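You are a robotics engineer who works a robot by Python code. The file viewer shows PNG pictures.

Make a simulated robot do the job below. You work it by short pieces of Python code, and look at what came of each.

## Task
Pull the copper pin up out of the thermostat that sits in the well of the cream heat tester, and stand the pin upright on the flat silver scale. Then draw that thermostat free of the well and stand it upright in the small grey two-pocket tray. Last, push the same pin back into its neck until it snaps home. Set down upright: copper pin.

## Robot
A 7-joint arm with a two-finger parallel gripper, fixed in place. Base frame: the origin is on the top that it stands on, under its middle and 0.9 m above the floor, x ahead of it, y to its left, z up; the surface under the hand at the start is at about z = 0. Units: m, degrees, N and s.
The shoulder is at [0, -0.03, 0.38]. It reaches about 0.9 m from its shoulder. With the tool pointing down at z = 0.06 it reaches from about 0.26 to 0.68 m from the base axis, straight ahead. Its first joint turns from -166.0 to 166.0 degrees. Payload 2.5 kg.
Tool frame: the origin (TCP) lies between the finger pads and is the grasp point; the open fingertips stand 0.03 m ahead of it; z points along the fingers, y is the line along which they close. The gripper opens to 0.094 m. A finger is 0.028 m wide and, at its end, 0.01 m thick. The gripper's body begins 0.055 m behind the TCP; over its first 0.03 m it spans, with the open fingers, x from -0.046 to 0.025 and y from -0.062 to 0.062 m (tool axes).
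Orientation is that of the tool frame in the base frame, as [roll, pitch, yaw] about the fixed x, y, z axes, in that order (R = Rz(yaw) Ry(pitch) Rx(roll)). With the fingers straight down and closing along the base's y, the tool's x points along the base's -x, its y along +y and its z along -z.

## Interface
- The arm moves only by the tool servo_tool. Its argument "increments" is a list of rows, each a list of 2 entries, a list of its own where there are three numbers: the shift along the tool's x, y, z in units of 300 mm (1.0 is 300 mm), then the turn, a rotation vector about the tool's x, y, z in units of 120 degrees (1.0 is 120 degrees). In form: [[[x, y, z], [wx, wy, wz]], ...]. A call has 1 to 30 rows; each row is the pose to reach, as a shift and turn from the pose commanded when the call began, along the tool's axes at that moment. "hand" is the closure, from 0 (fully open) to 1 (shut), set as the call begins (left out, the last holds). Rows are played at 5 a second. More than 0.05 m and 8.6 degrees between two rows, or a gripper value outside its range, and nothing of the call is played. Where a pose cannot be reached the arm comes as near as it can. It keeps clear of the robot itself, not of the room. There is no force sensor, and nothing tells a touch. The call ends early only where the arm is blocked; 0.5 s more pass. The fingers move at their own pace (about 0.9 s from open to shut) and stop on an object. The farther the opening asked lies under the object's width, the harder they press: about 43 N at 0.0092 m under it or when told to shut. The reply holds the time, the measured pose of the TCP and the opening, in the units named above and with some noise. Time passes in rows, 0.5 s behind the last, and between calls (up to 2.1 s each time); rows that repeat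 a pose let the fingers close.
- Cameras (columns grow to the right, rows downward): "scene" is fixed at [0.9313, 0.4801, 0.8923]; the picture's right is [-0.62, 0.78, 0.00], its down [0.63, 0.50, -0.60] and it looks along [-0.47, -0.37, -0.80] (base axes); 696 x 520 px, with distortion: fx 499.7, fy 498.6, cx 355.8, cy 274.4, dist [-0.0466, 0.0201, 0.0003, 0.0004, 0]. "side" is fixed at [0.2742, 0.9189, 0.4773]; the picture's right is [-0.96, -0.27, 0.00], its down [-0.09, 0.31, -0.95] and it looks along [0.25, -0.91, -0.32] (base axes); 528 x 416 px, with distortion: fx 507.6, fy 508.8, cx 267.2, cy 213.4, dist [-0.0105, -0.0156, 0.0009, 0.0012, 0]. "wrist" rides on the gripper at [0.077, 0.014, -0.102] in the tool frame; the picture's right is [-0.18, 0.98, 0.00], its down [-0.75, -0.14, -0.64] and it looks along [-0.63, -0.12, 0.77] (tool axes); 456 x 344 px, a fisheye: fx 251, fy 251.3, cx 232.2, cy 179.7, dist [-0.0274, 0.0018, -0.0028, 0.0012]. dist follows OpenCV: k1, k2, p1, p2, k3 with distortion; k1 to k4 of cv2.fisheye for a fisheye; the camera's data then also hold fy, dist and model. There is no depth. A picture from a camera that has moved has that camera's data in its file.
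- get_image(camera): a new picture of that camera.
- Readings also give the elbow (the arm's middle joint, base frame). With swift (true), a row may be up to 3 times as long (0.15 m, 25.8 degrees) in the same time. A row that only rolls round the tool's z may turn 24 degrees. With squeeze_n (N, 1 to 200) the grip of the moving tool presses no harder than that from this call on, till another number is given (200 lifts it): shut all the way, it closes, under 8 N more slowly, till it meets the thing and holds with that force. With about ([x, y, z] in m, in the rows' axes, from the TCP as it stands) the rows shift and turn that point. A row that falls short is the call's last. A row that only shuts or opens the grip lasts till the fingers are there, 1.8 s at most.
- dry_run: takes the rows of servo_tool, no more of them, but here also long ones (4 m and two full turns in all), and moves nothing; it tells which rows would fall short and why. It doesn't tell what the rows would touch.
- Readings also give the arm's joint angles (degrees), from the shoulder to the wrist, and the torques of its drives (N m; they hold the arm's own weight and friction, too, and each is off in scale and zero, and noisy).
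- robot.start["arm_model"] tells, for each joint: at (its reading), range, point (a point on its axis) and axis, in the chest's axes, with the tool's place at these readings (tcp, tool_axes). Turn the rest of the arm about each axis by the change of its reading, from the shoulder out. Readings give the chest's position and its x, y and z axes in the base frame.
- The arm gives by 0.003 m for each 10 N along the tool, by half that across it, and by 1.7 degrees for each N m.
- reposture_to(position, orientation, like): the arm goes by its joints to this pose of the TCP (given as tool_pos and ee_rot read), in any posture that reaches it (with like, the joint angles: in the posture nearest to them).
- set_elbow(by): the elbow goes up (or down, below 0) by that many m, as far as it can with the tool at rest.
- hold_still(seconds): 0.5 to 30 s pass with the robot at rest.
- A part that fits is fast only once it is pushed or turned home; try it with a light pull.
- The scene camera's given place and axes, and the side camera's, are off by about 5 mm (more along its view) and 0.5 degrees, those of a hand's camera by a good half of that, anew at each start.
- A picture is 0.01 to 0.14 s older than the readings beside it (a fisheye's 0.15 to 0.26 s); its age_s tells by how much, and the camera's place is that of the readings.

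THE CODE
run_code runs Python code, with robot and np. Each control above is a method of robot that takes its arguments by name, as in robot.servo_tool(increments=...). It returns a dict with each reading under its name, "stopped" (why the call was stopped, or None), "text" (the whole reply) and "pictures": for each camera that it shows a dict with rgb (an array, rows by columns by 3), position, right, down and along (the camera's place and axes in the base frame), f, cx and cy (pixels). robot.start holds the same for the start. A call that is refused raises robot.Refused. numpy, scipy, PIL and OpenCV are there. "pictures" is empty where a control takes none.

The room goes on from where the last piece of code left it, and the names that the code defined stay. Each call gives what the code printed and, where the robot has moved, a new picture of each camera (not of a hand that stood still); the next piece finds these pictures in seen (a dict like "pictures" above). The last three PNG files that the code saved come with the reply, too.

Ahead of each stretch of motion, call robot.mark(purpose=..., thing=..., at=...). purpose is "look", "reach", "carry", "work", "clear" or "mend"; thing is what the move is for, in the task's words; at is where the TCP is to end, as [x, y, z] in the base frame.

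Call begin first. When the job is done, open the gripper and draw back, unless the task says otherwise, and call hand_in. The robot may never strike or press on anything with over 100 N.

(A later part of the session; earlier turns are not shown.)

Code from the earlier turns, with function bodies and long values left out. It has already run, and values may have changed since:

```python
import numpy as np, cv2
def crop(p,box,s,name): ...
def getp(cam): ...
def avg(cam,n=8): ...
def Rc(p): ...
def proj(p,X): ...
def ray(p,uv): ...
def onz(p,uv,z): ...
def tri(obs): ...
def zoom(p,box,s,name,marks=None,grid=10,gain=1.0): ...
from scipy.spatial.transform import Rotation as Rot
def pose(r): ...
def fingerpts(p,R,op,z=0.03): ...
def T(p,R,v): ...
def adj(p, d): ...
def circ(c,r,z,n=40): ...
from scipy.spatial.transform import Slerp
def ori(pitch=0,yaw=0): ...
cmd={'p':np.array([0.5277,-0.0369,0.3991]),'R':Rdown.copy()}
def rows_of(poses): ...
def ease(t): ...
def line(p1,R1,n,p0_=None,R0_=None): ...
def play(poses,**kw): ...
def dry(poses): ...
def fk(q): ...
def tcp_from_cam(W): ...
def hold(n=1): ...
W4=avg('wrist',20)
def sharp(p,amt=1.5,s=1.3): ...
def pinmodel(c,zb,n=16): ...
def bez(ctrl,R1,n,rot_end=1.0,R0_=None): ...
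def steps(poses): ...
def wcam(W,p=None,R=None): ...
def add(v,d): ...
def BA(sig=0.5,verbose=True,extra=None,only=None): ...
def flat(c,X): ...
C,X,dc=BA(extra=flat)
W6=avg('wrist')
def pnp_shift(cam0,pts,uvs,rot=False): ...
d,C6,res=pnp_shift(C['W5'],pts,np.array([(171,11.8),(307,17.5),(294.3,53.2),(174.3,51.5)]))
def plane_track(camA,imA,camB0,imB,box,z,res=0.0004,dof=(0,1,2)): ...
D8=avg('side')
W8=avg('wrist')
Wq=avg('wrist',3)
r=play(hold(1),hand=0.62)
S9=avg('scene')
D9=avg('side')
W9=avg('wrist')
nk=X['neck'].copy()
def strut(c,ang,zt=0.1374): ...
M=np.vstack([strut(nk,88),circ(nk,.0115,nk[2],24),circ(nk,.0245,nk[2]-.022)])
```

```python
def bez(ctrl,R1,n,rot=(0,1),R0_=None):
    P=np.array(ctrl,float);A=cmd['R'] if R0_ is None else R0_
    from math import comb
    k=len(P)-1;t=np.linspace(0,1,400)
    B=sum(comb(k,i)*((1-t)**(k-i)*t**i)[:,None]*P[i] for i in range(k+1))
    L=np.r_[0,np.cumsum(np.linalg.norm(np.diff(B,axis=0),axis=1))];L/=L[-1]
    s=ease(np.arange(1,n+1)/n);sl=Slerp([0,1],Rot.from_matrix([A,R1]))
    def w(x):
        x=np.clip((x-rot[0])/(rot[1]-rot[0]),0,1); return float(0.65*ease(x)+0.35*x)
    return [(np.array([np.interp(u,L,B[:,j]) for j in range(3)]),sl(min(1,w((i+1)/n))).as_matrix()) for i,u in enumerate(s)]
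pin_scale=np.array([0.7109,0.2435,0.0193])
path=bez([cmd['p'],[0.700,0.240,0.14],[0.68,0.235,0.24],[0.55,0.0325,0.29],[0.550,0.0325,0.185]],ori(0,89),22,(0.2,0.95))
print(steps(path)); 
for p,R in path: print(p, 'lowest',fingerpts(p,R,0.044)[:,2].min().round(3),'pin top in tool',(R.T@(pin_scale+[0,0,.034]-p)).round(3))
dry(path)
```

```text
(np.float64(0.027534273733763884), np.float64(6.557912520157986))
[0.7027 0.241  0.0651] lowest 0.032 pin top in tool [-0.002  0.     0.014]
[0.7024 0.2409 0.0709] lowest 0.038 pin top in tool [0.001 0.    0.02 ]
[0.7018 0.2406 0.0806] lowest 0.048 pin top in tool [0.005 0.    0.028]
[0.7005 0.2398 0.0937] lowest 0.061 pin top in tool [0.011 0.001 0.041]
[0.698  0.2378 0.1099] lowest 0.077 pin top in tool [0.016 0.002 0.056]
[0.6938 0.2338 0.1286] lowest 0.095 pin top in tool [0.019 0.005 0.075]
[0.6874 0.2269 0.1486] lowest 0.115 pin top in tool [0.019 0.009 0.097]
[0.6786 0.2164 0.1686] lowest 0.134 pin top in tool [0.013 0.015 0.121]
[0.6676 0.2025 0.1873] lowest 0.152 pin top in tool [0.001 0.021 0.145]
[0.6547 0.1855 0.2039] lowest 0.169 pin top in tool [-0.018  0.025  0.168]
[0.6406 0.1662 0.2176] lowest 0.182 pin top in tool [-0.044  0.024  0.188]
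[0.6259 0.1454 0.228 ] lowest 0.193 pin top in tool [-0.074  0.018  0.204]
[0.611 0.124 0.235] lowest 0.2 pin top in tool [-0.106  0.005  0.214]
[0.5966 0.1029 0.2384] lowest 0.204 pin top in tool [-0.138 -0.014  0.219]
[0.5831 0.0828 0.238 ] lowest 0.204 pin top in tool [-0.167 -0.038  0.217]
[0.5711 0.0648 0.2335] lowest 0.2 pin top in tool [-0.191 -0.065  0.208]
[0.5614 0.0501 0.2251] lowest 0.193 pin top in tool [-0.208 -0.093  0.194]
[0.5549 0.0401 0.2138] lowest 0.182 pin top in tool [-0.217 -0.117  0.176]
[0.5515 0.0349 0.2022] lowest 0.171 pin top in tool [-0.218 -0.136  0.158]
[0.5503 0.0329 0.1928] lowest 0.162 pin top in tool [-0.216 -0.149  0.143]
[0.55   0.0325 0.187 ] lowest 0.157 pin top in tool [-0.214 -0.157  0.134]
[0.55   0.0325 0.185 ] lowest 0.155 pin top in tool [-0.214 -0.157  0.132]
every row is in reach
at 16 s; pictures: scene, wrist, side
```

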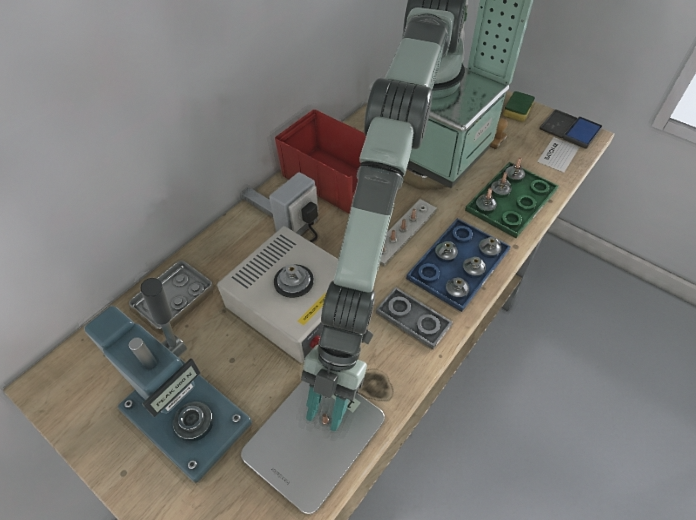

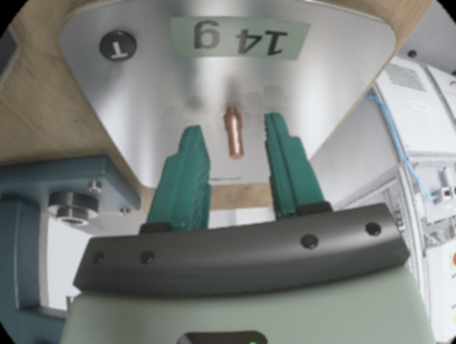

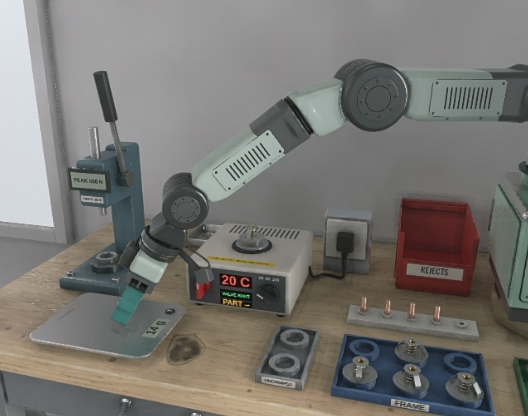

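```python
robot.mark(purpose='reach',thing='thermostat',at=[0.550,0.0325,0.156])
r=play(path,hand=0.53,squeeze_n=200); r10=r
S10=avg('scene');D10=avg('side');W10=avg('wrist');cp10=(cmd['p'].copy(),cmd['R'].copy())
print(tcp_from_cam(W10)[0])
M=np.vstack([strut(nk,89),circ(nk,.0115,nk[2],24),circ(nk,.0245,nk[2]-.022),[nk],fingerpts(cmd['p'],cmd['R'],r['opening'])])
zoom(W10,(150,50,320,190),6,'a.png',gain=1.2,marks=proj(adj(wcam(W10),dc[12:18]),M))
zoom(D10,(215,180,295,260),12,'b.png',marks=proj(C['D'],M),gain=1.2)
zoom(D10,(100,285,180,345),11,'c.png',gain=1.2)
```

```text
t 21.0 stopped None pos [0.5504 0.0322 0.1842] err mm [ 0.4 -0.3 -0.8] rot err [0.2 0.1 0.1] open 0.0447
  q [7.6, 50.7, 21.9, 86.8, -23.0, 47.0, -66.2] tq [1.27, -25.37, 2.34, -4.38, 0.0, -0.11, 0.03]
[0.5512 0.0337 0.1866]
at 21 s; pictures: scene, wrist, side, a.png, b.png, c.png
```

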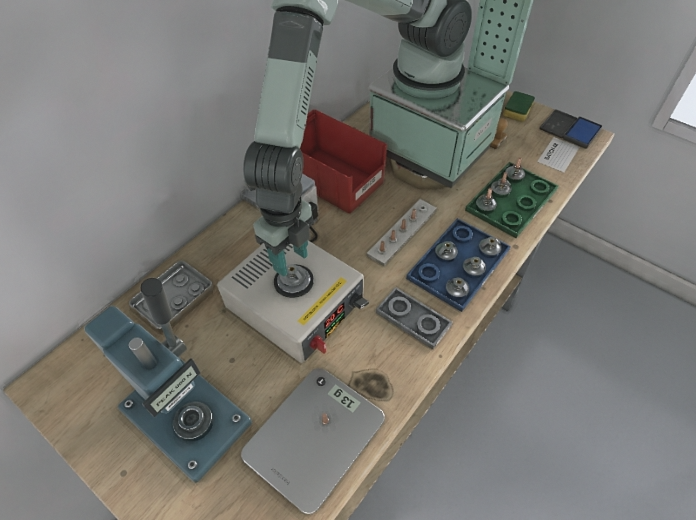

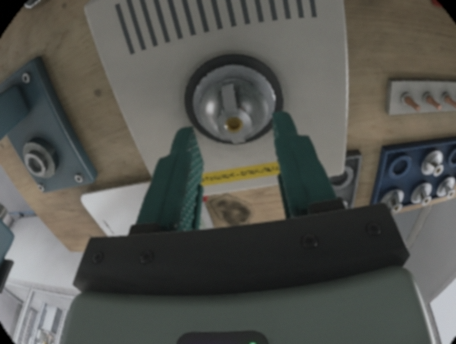

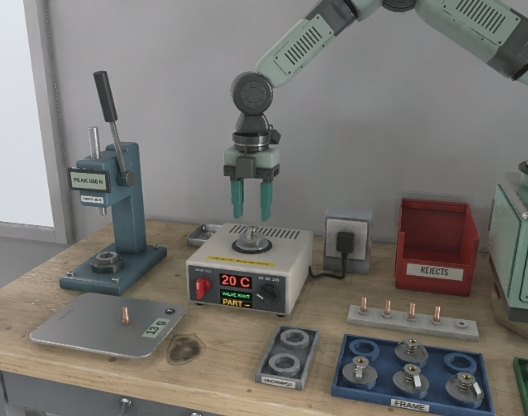

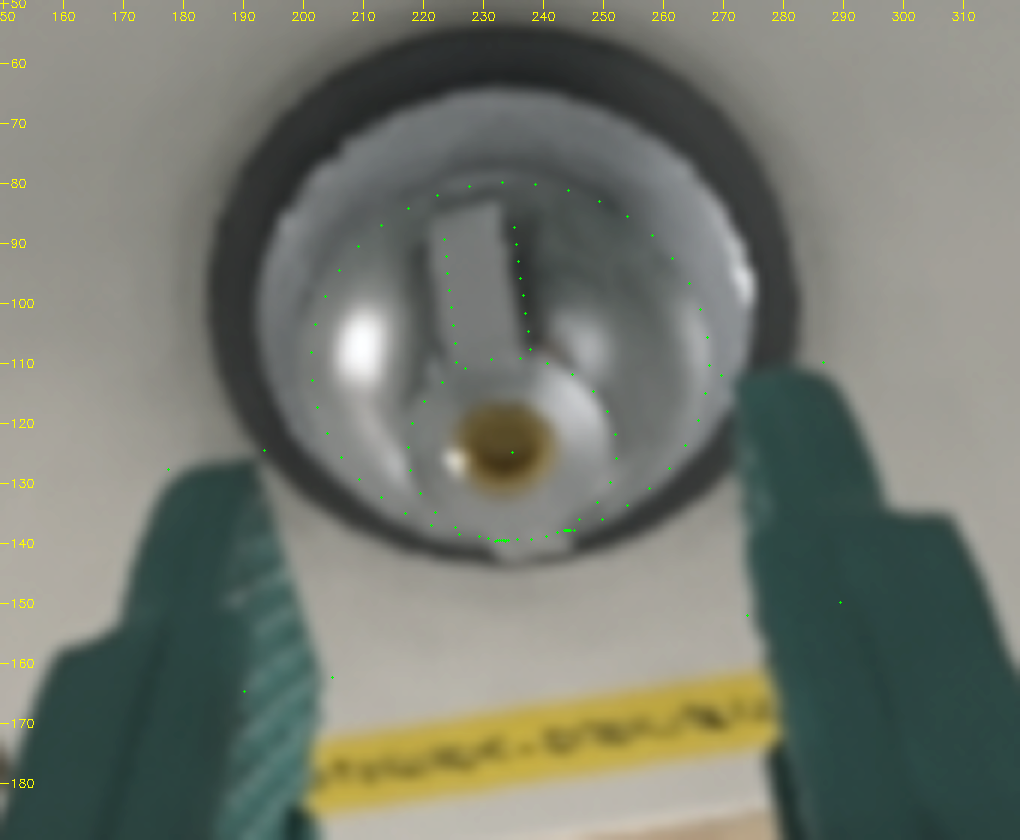

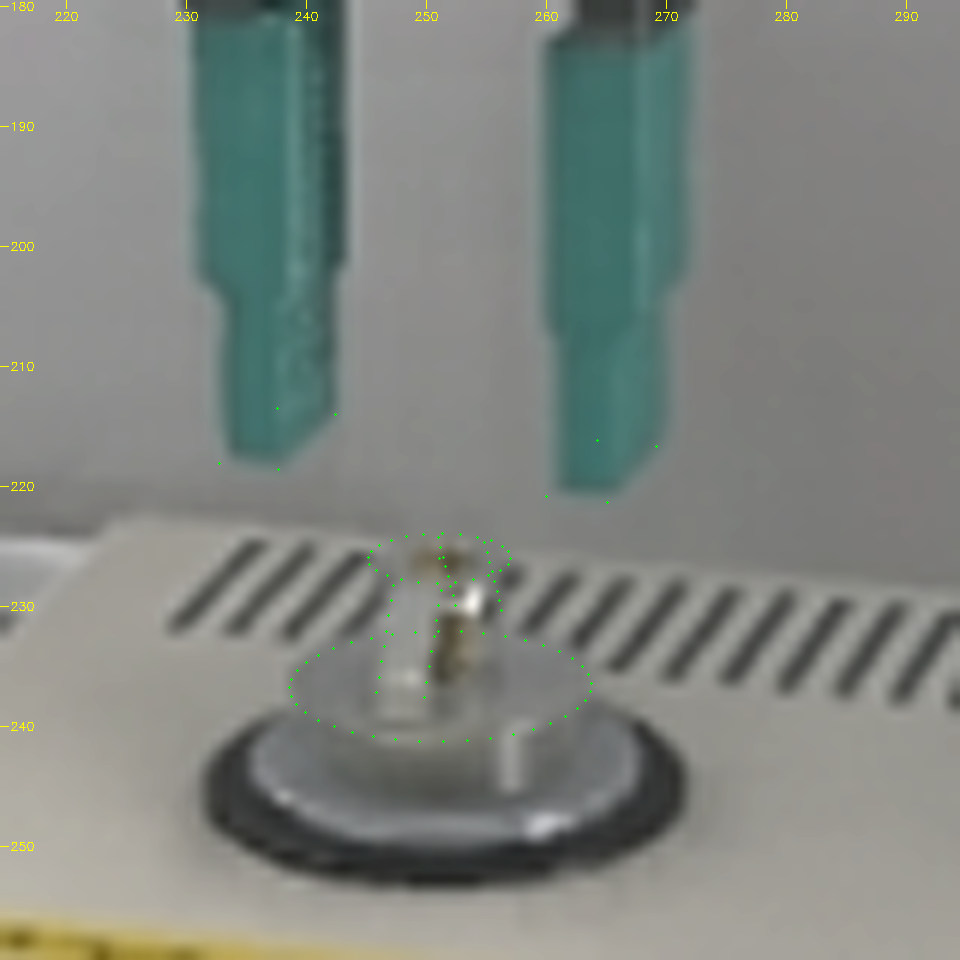

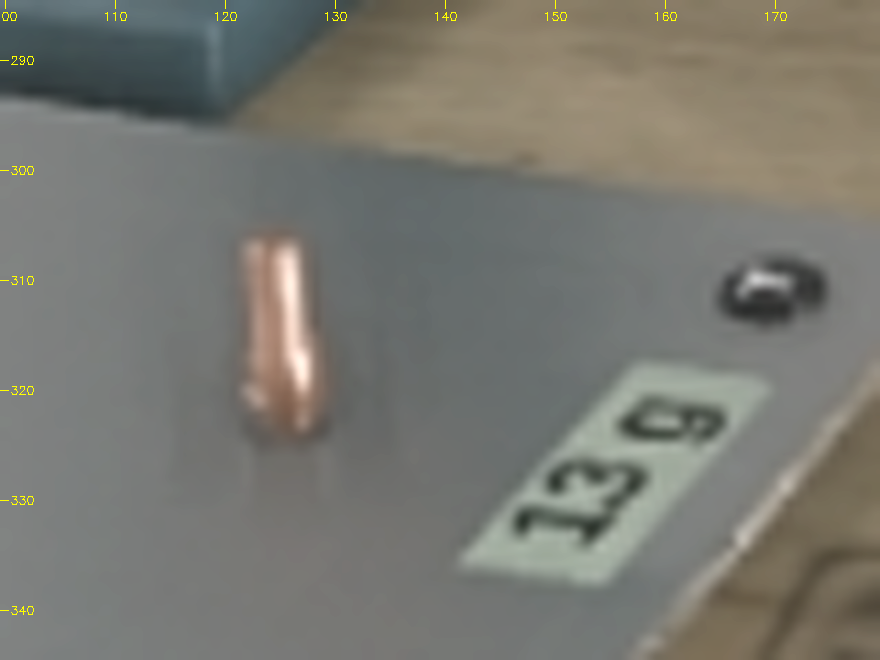

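```python
r=play(line([0.5506,0.0325,0.1555],ori(0,89),6)); r11=r
W11=avg('wrist',4);D11=avg('side',4);cp11=(cmd['p'].copy(),cmd['R'].copy())
M=np.vstack([circ(nk,.0115,nk[2],24),circ(nk,.0245,nk[2]-.022),[nk],fingerpts(cmd['p'],cmd['R'],r['opening'])])
zoom(W11,(150,70,320,210),6,'a.png',gain=1.3,marks=proj(adj(wcam(W11),dc[12:18]),M))
zoom(D11,(215,180,295,260),12,'b.png',marks=proj(C['D'],M),gain=1.2)
```

```text
t 22.7 stopped None pos [0.5528 0.0324 0.154 ] err mm [ 2.2 -0.1 -1.5] rot err [0.2 0.1 0. ] open 0.0447
  q [6.8, 53.8, 20.8, 86.5, -24.0, 44.1, -65.4] tq [1.67, -25.83, 2.49, -3.6, -0.06, -0.15, 0.03]
at 23 s; pictures: scene, wrist, side, a.png, b.png
```

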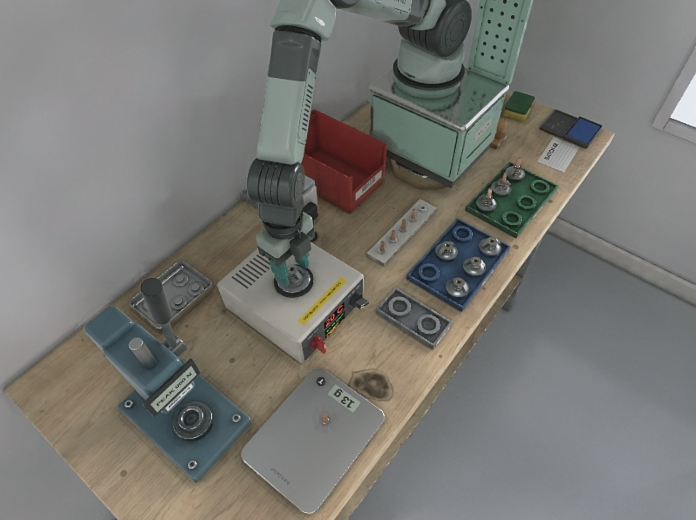

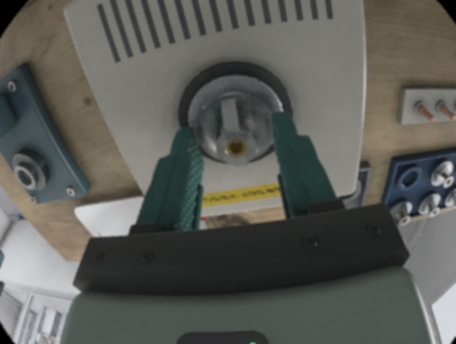

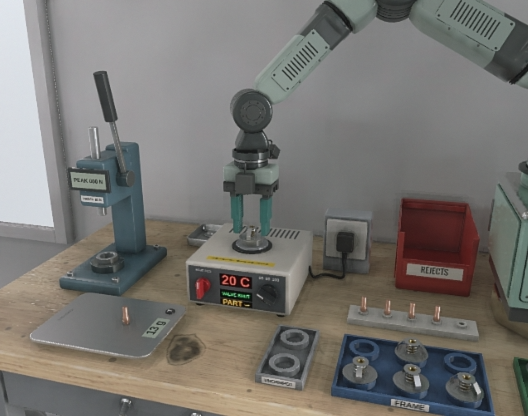

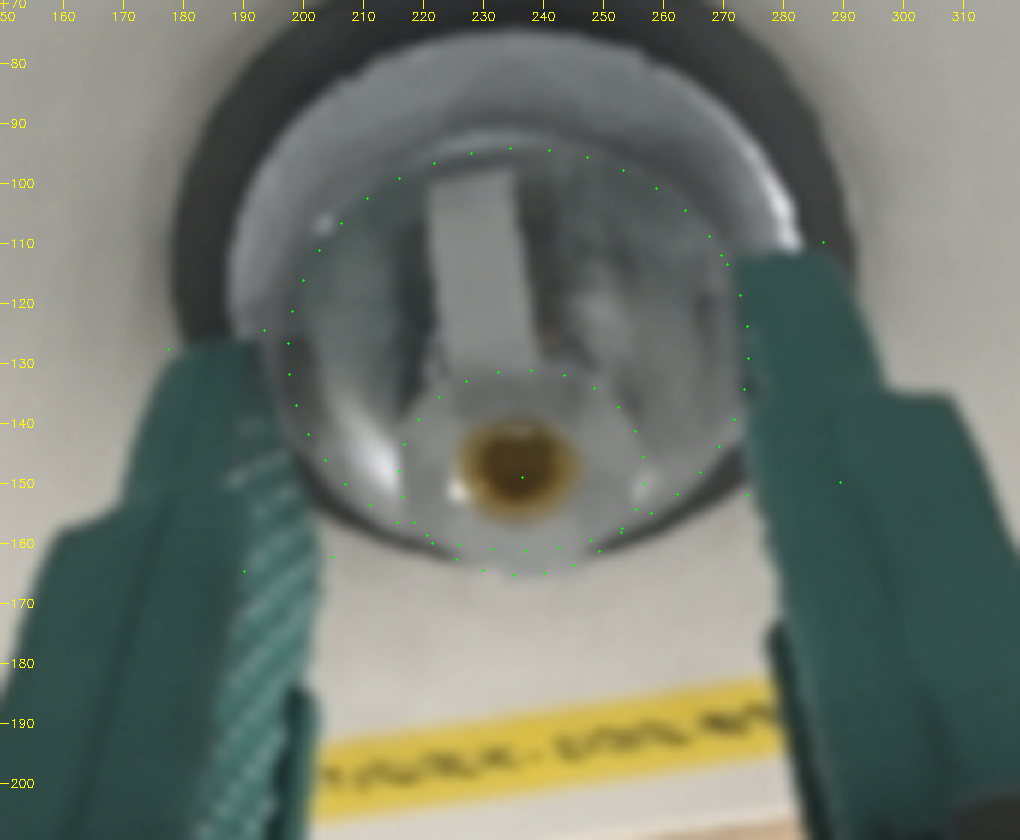

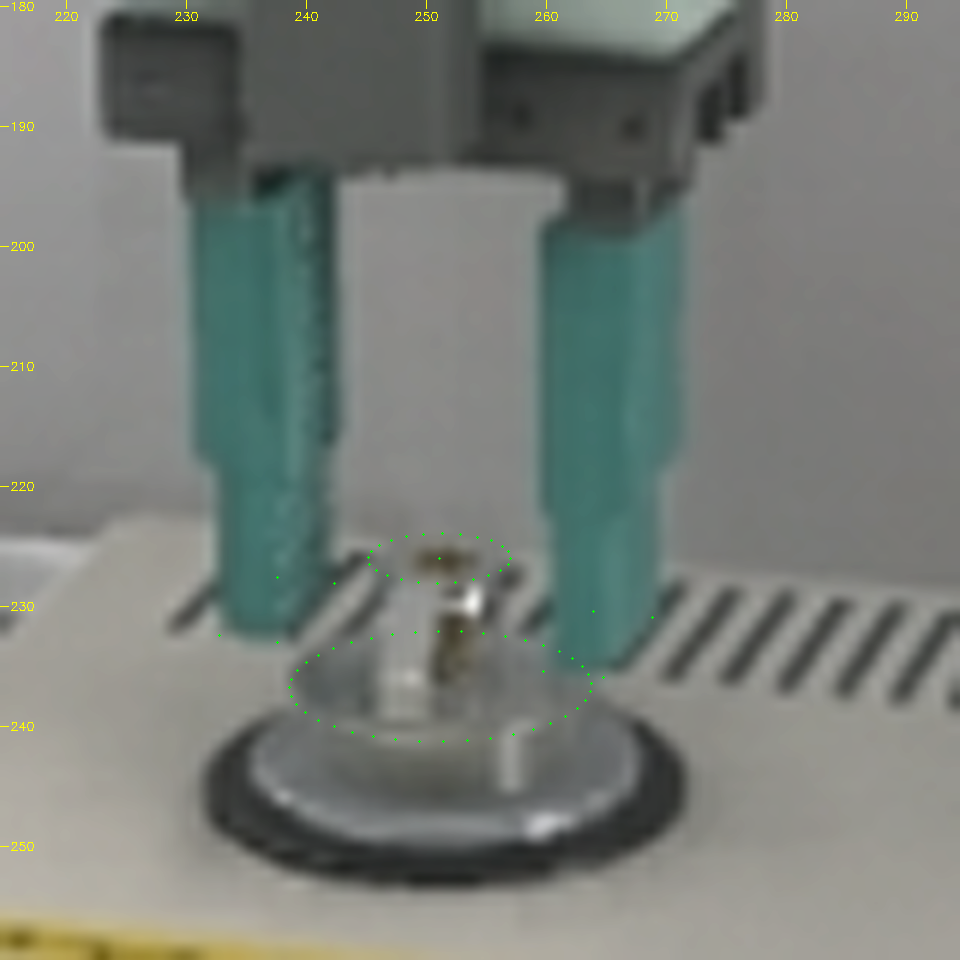

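```python
r=play(hold(1),hand=1.0); r12=r
W12=avg('wrist',6);D12=avg('side',6)
zoom(W12,(150,70,320,210),6,'a.png',gain=1.3)
zoom(D12,(215,180,295,260),12,'b.png',gain=1.2)
```

```text
t 23.6 stopped None pos [0.5528 0.0324 0.1538] err mm [ 2.2 -0.1 -1.7] rot err [0.2 0.1 0. ] open 0.0213
  q [6.8, 53.8, 20.8, 86.5, -24.0, 44.1, -65.4] tq [1.48, -25.84, 2.33, -3.85, 0.0, -0.07, -0.06]
at 24 s; pictures: scene, wrist, side, a.png, b.png
```

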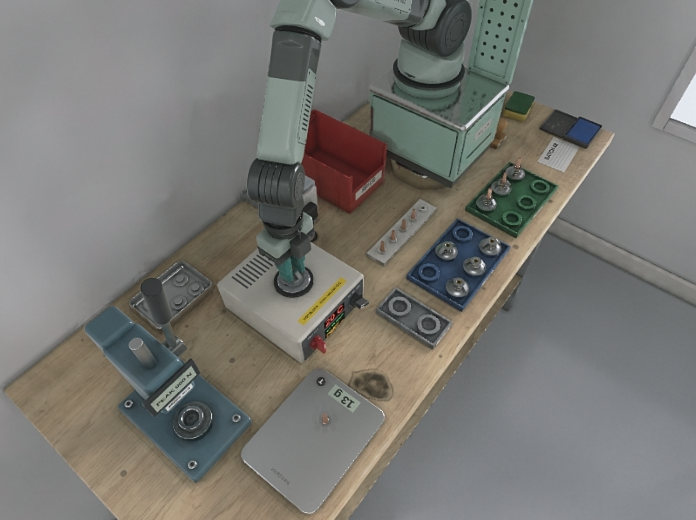

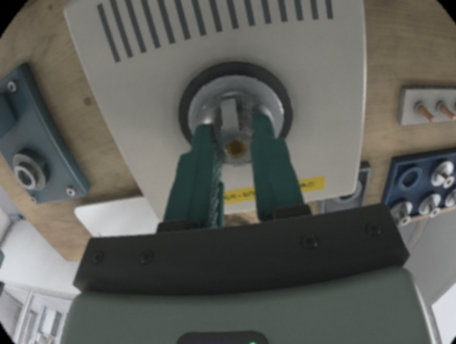

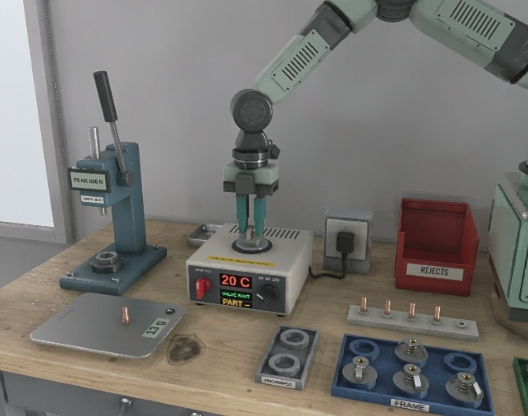

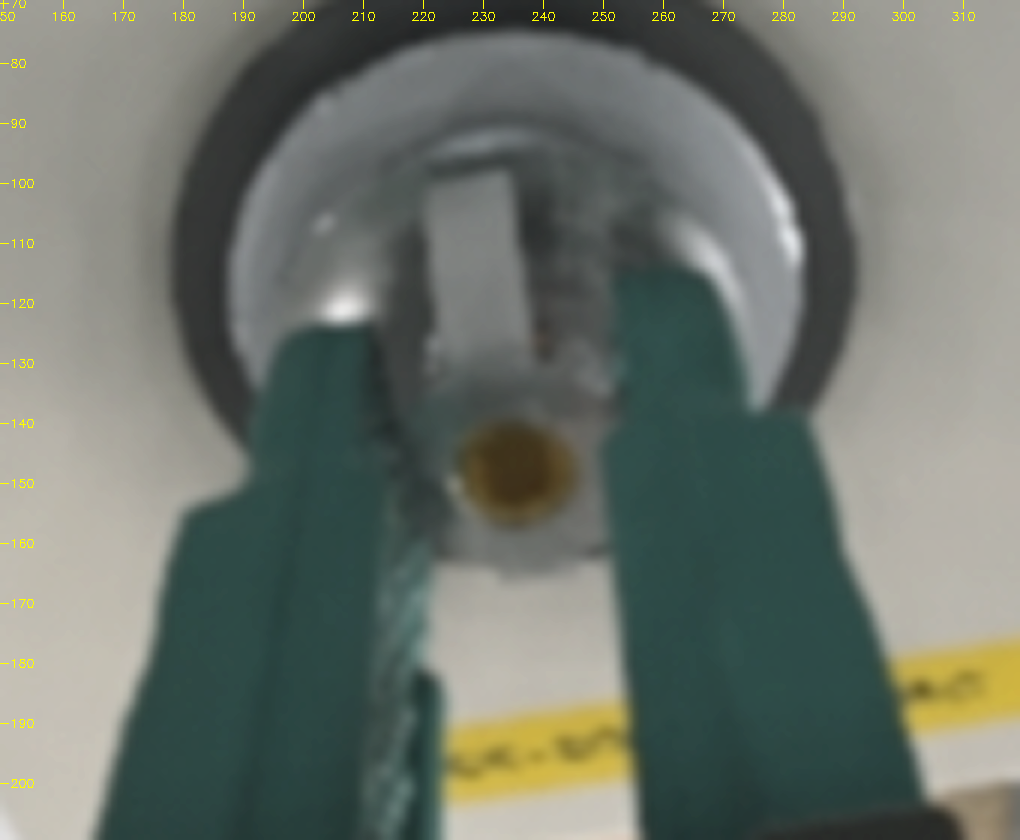

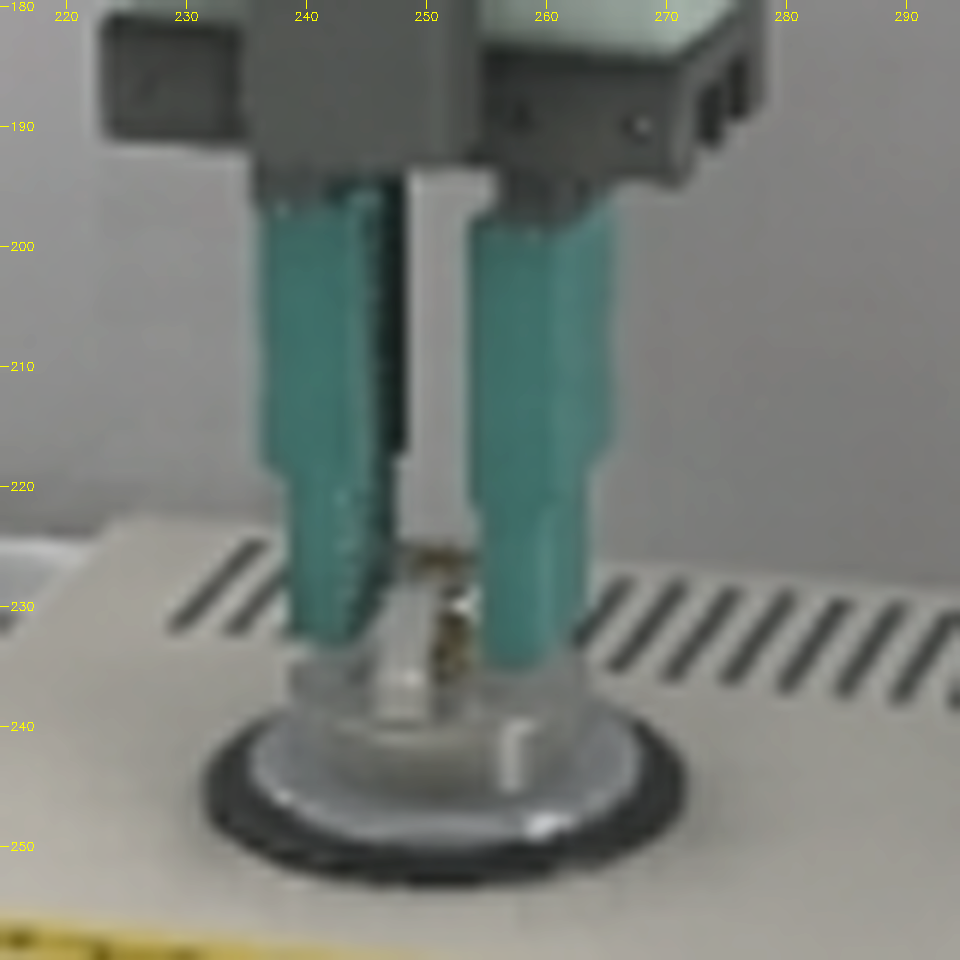

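```python
robot.mark(purpose='work',thing='thermostat',at=[0.5506,0.0325,0.1955])
r=play(line([0.5506,0.0325,0.1955],ori(0,89),12)); r13=r
W13=avg('wrist');D13=avg('side');S13=avg('scene');cp13=(cmd['p'].copy(),cmd['R'].copy())
zoom(W13,(150,40,320,190),6,'a.png',gain=1.3)
zoom(D13,(215,180,295,260),12,'b.png',gain=1.2)
zoom(S13,(255,220,335,300),12,'c.png',gain=1.2)
```

```text
t 26.3 stopped None pos [0.5521 0.0322 0.1957] err mm [ 1.5 -0.3  0.2] rot err [0.2 0.1 0. ] open 0.0213
  q [7.8, 49.8, 22.3, 86.2, -22.5, 48.4, -66.5] tq [1.67, -25.9, 2.41, -3.89, -0.03, -0.12, 0.03]
at 26 s; pictures: scene, wrist, side, a.png, b.png, c.png
```

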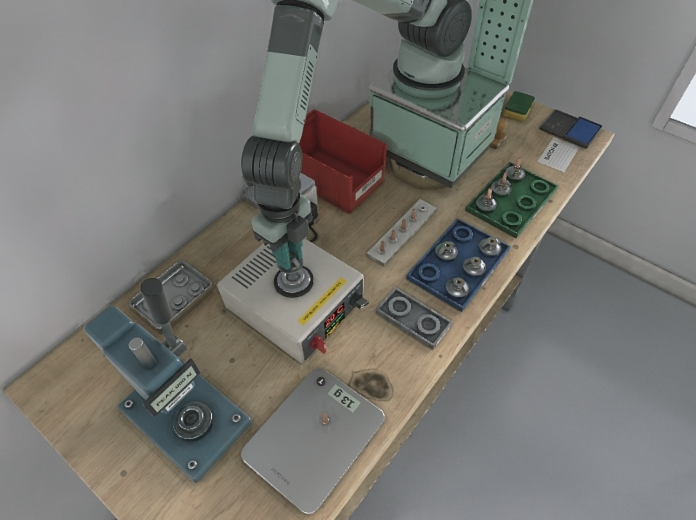

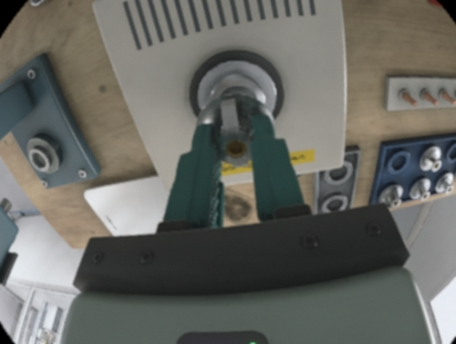

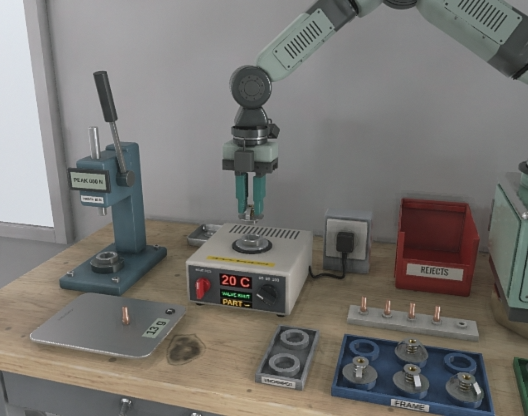

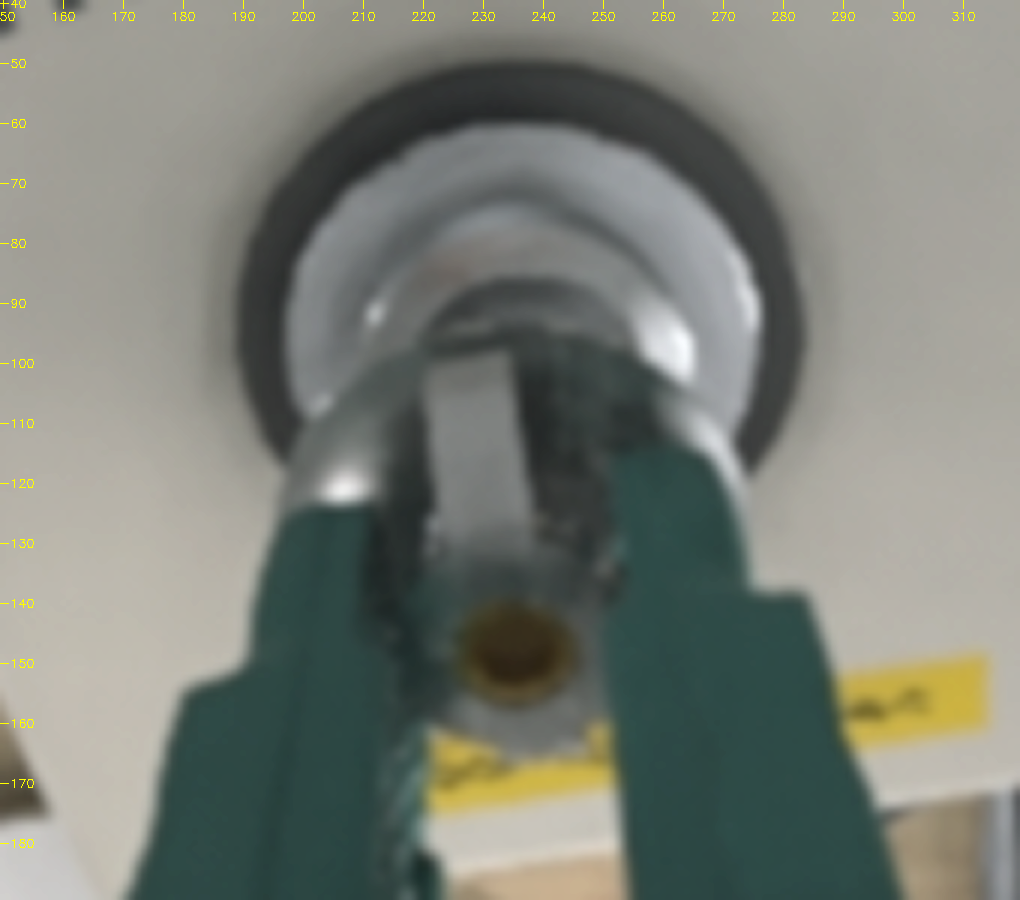

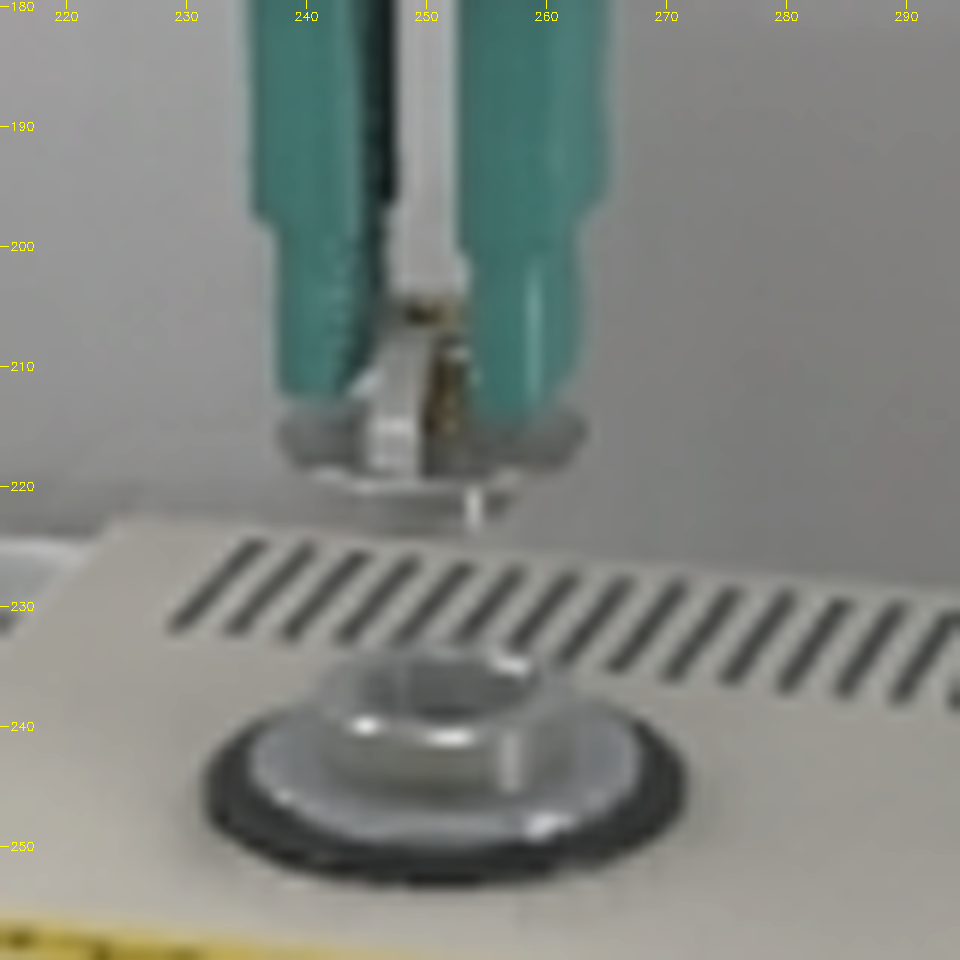

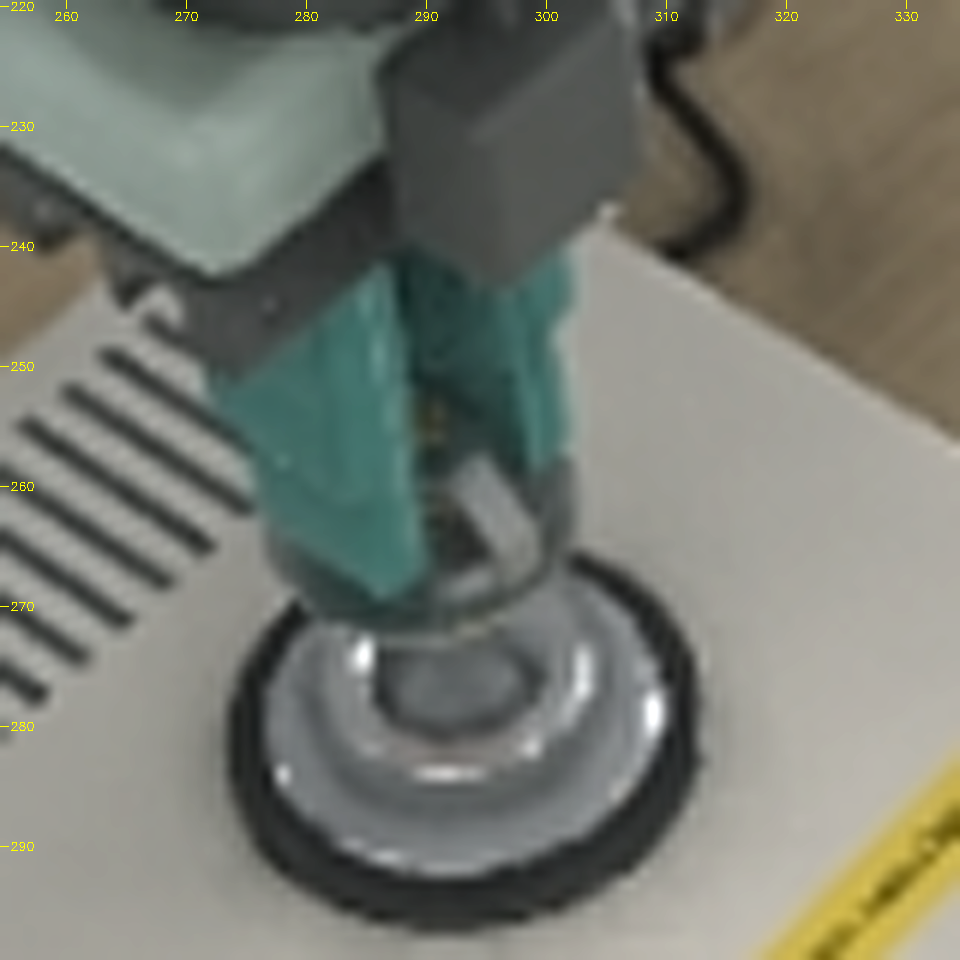

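```python
tA,tB=X['tA'],X['tB']
M=np.vstack([circ(tA,.0145,tA[2],30),circ(tA,.0215,tA[2]),circ(tB,.0145,tB[2],30),circ(tB,.0215,tB[2])])
zoom(W13,(305,135,375,220),11,'a.png',gain=1.4,marks=proj(adj(wcam(W13),dc[12:18]),M))
zoom(D13,(250,318,325,392),13,'b.png',gain=1.3,marks=proj(C['D'],M))
zoom(S13,(372,283,456,352),12,'c.png',gain=1.3,marks=proj(C['S'],M))
```

```text
at 26 s; pictures: a.png, b.png, c.png
```

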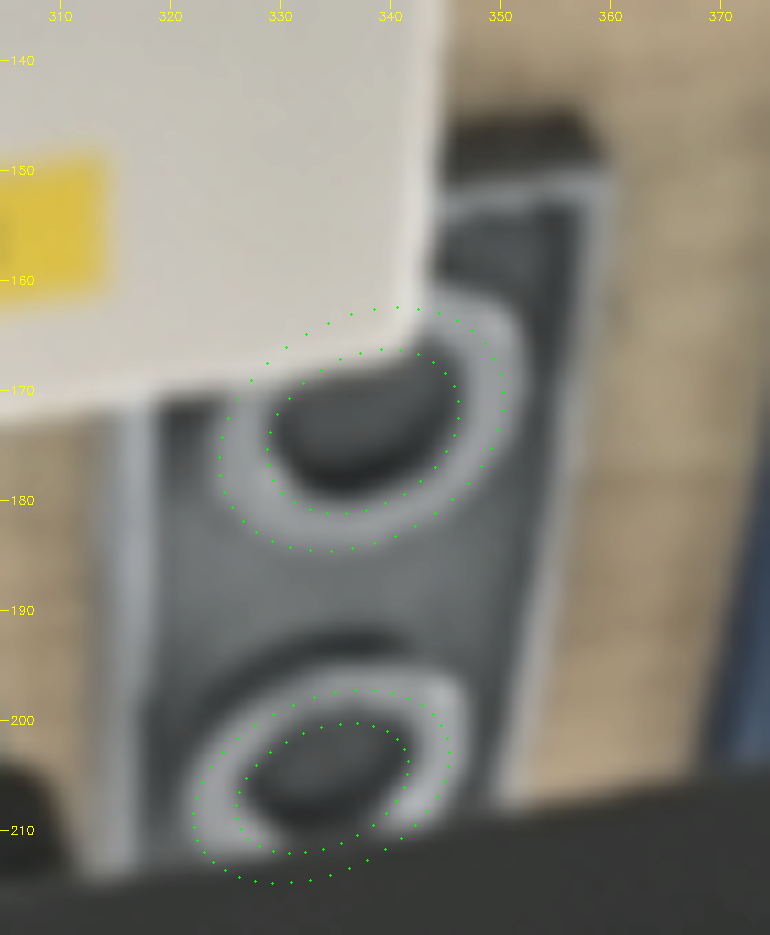

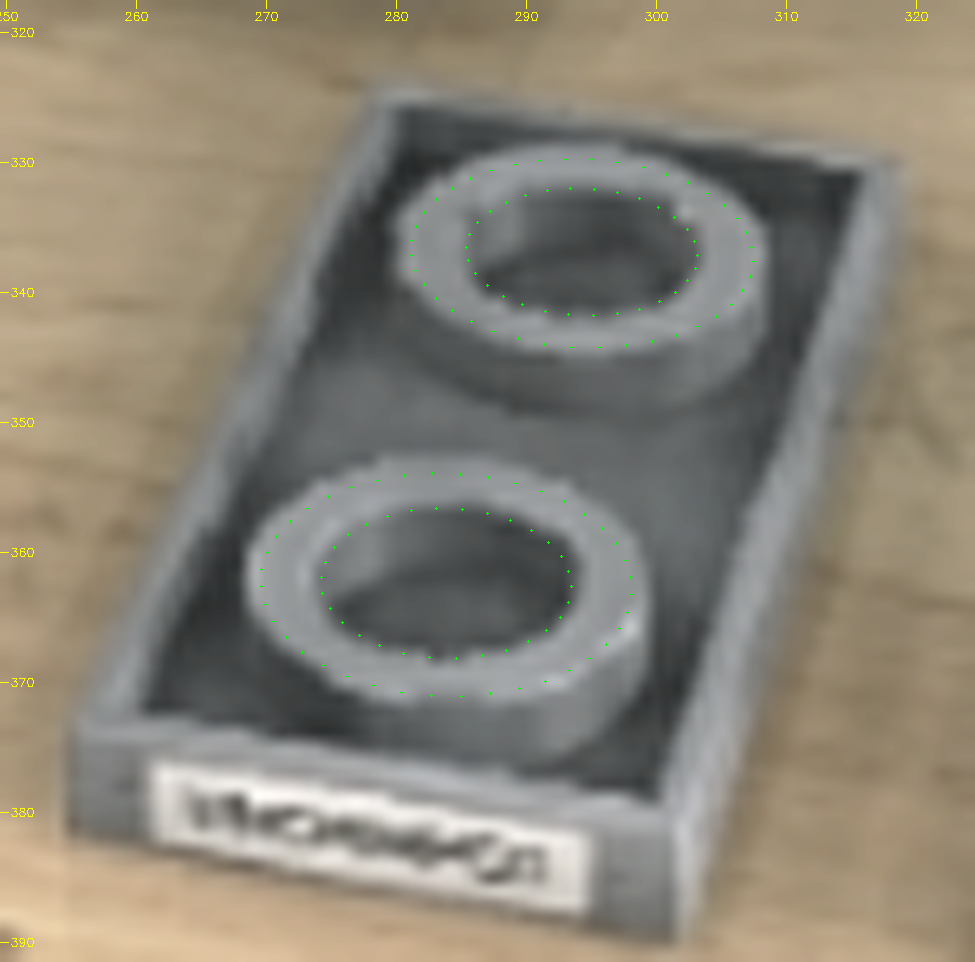

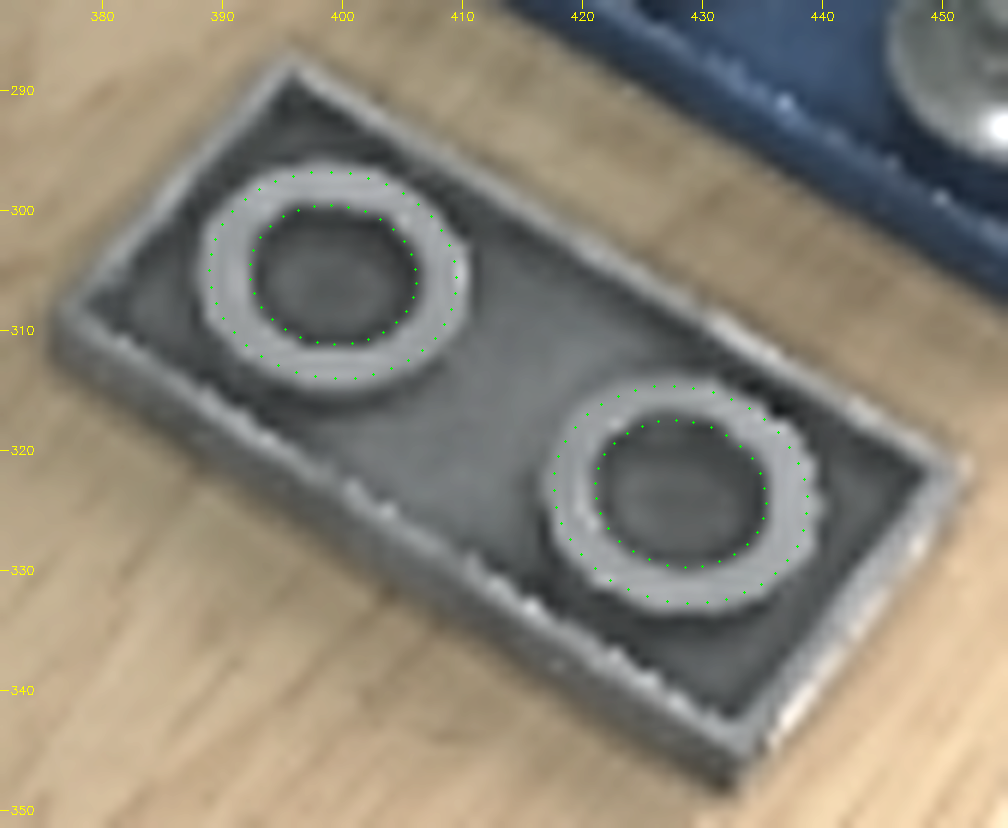

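```python
path=bez([cmd['p'],[0.50,0.11,0.215],[0.4242,0.2054,0.215],[0.4242,0.2054,0.081]],ori(0,60),17,(0.0,0.8))
print(steps(path)); 
print(np.array([p-[0,0,.054] for p,R in path]))
robot.mark(purpose='carry',thing='thermostat',at=[0.4242,0.2054,0.061])
r=play(path); r14=r
W14=avg('wrist');D14=avg('side');S14=avg('scene');cp14=(cmd['p'].copy(),cmd['R'].copy())
print(tcp_from_cam(W14)[0])
t=cmd['p'];zn=t[2]-0.0181
M=np.vstack([circ(tA,.0147,tA[2],30),circ(tA,.0225,tA[2]),circ(t,.0245,zn-.022),circ(t,.013,zn-.036,24),[[t[0],t[1],zn]]])
zoom(W14,(160,50,320,190),6,'a.png',gain=1.4,marks=proj(adj(wcam(W14),dc[12:18]),M))
zoom(D14,(262,295,326,355),16,'b.png',gain=1.3,marks=proj(C['D'],M))
zoom(S14,(372,270,436,330),16,'c.png',gain=1.3,marks=proj(C['S'],M))
```

```text
(np.float64(0.026691919032224024), np.float64(2.91344183256903))
[[0.5493 0.0345 0.142 ]
 [0.5453 0.0405 0.1434]
 [0.5388 0.0503 0.1455]
 [0.5298 0.0634 0.1479]
 [0.5185 0.0795 0.1499]
 [0.5053 0.098  0.1508]
 [0.4907 0.1181 0.1496]
 [0.4753 0.1389 0.1452]
 [0.4601 0.159  0.1362]
 [0.4467 0.1765 0.122 ]
 [0.4366 0.1896 0.1035]
 [0.4301 0.1979 0.0834]
 [0.4265 0.2024 0.0646]
 [0.4249 0.2045 0.0487]
 [0.4243 0.2052 0.0368]
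 [0.4242 0.2054 0.0295]
 [0.4242 0.2054 0.027 ]]
t 30.2 stopped None pos [0.4243 0.2056 0.0804] err mm [ 0.1  0.2 -0.6] rot err [0.05 0.09 0.3 ] open 0.0213
  q [-22.0, 54.5, 9.4, 101.5, -17.8, 25.5, -16.6] tq [1.71, -24.51, 1.34, -2.74, -0.09, -0.14, -0.11]
[0.4274 0.2063 0.0809]
at 30 s; pictures: scene, wrist, side, a.png, b.png, c.png
```

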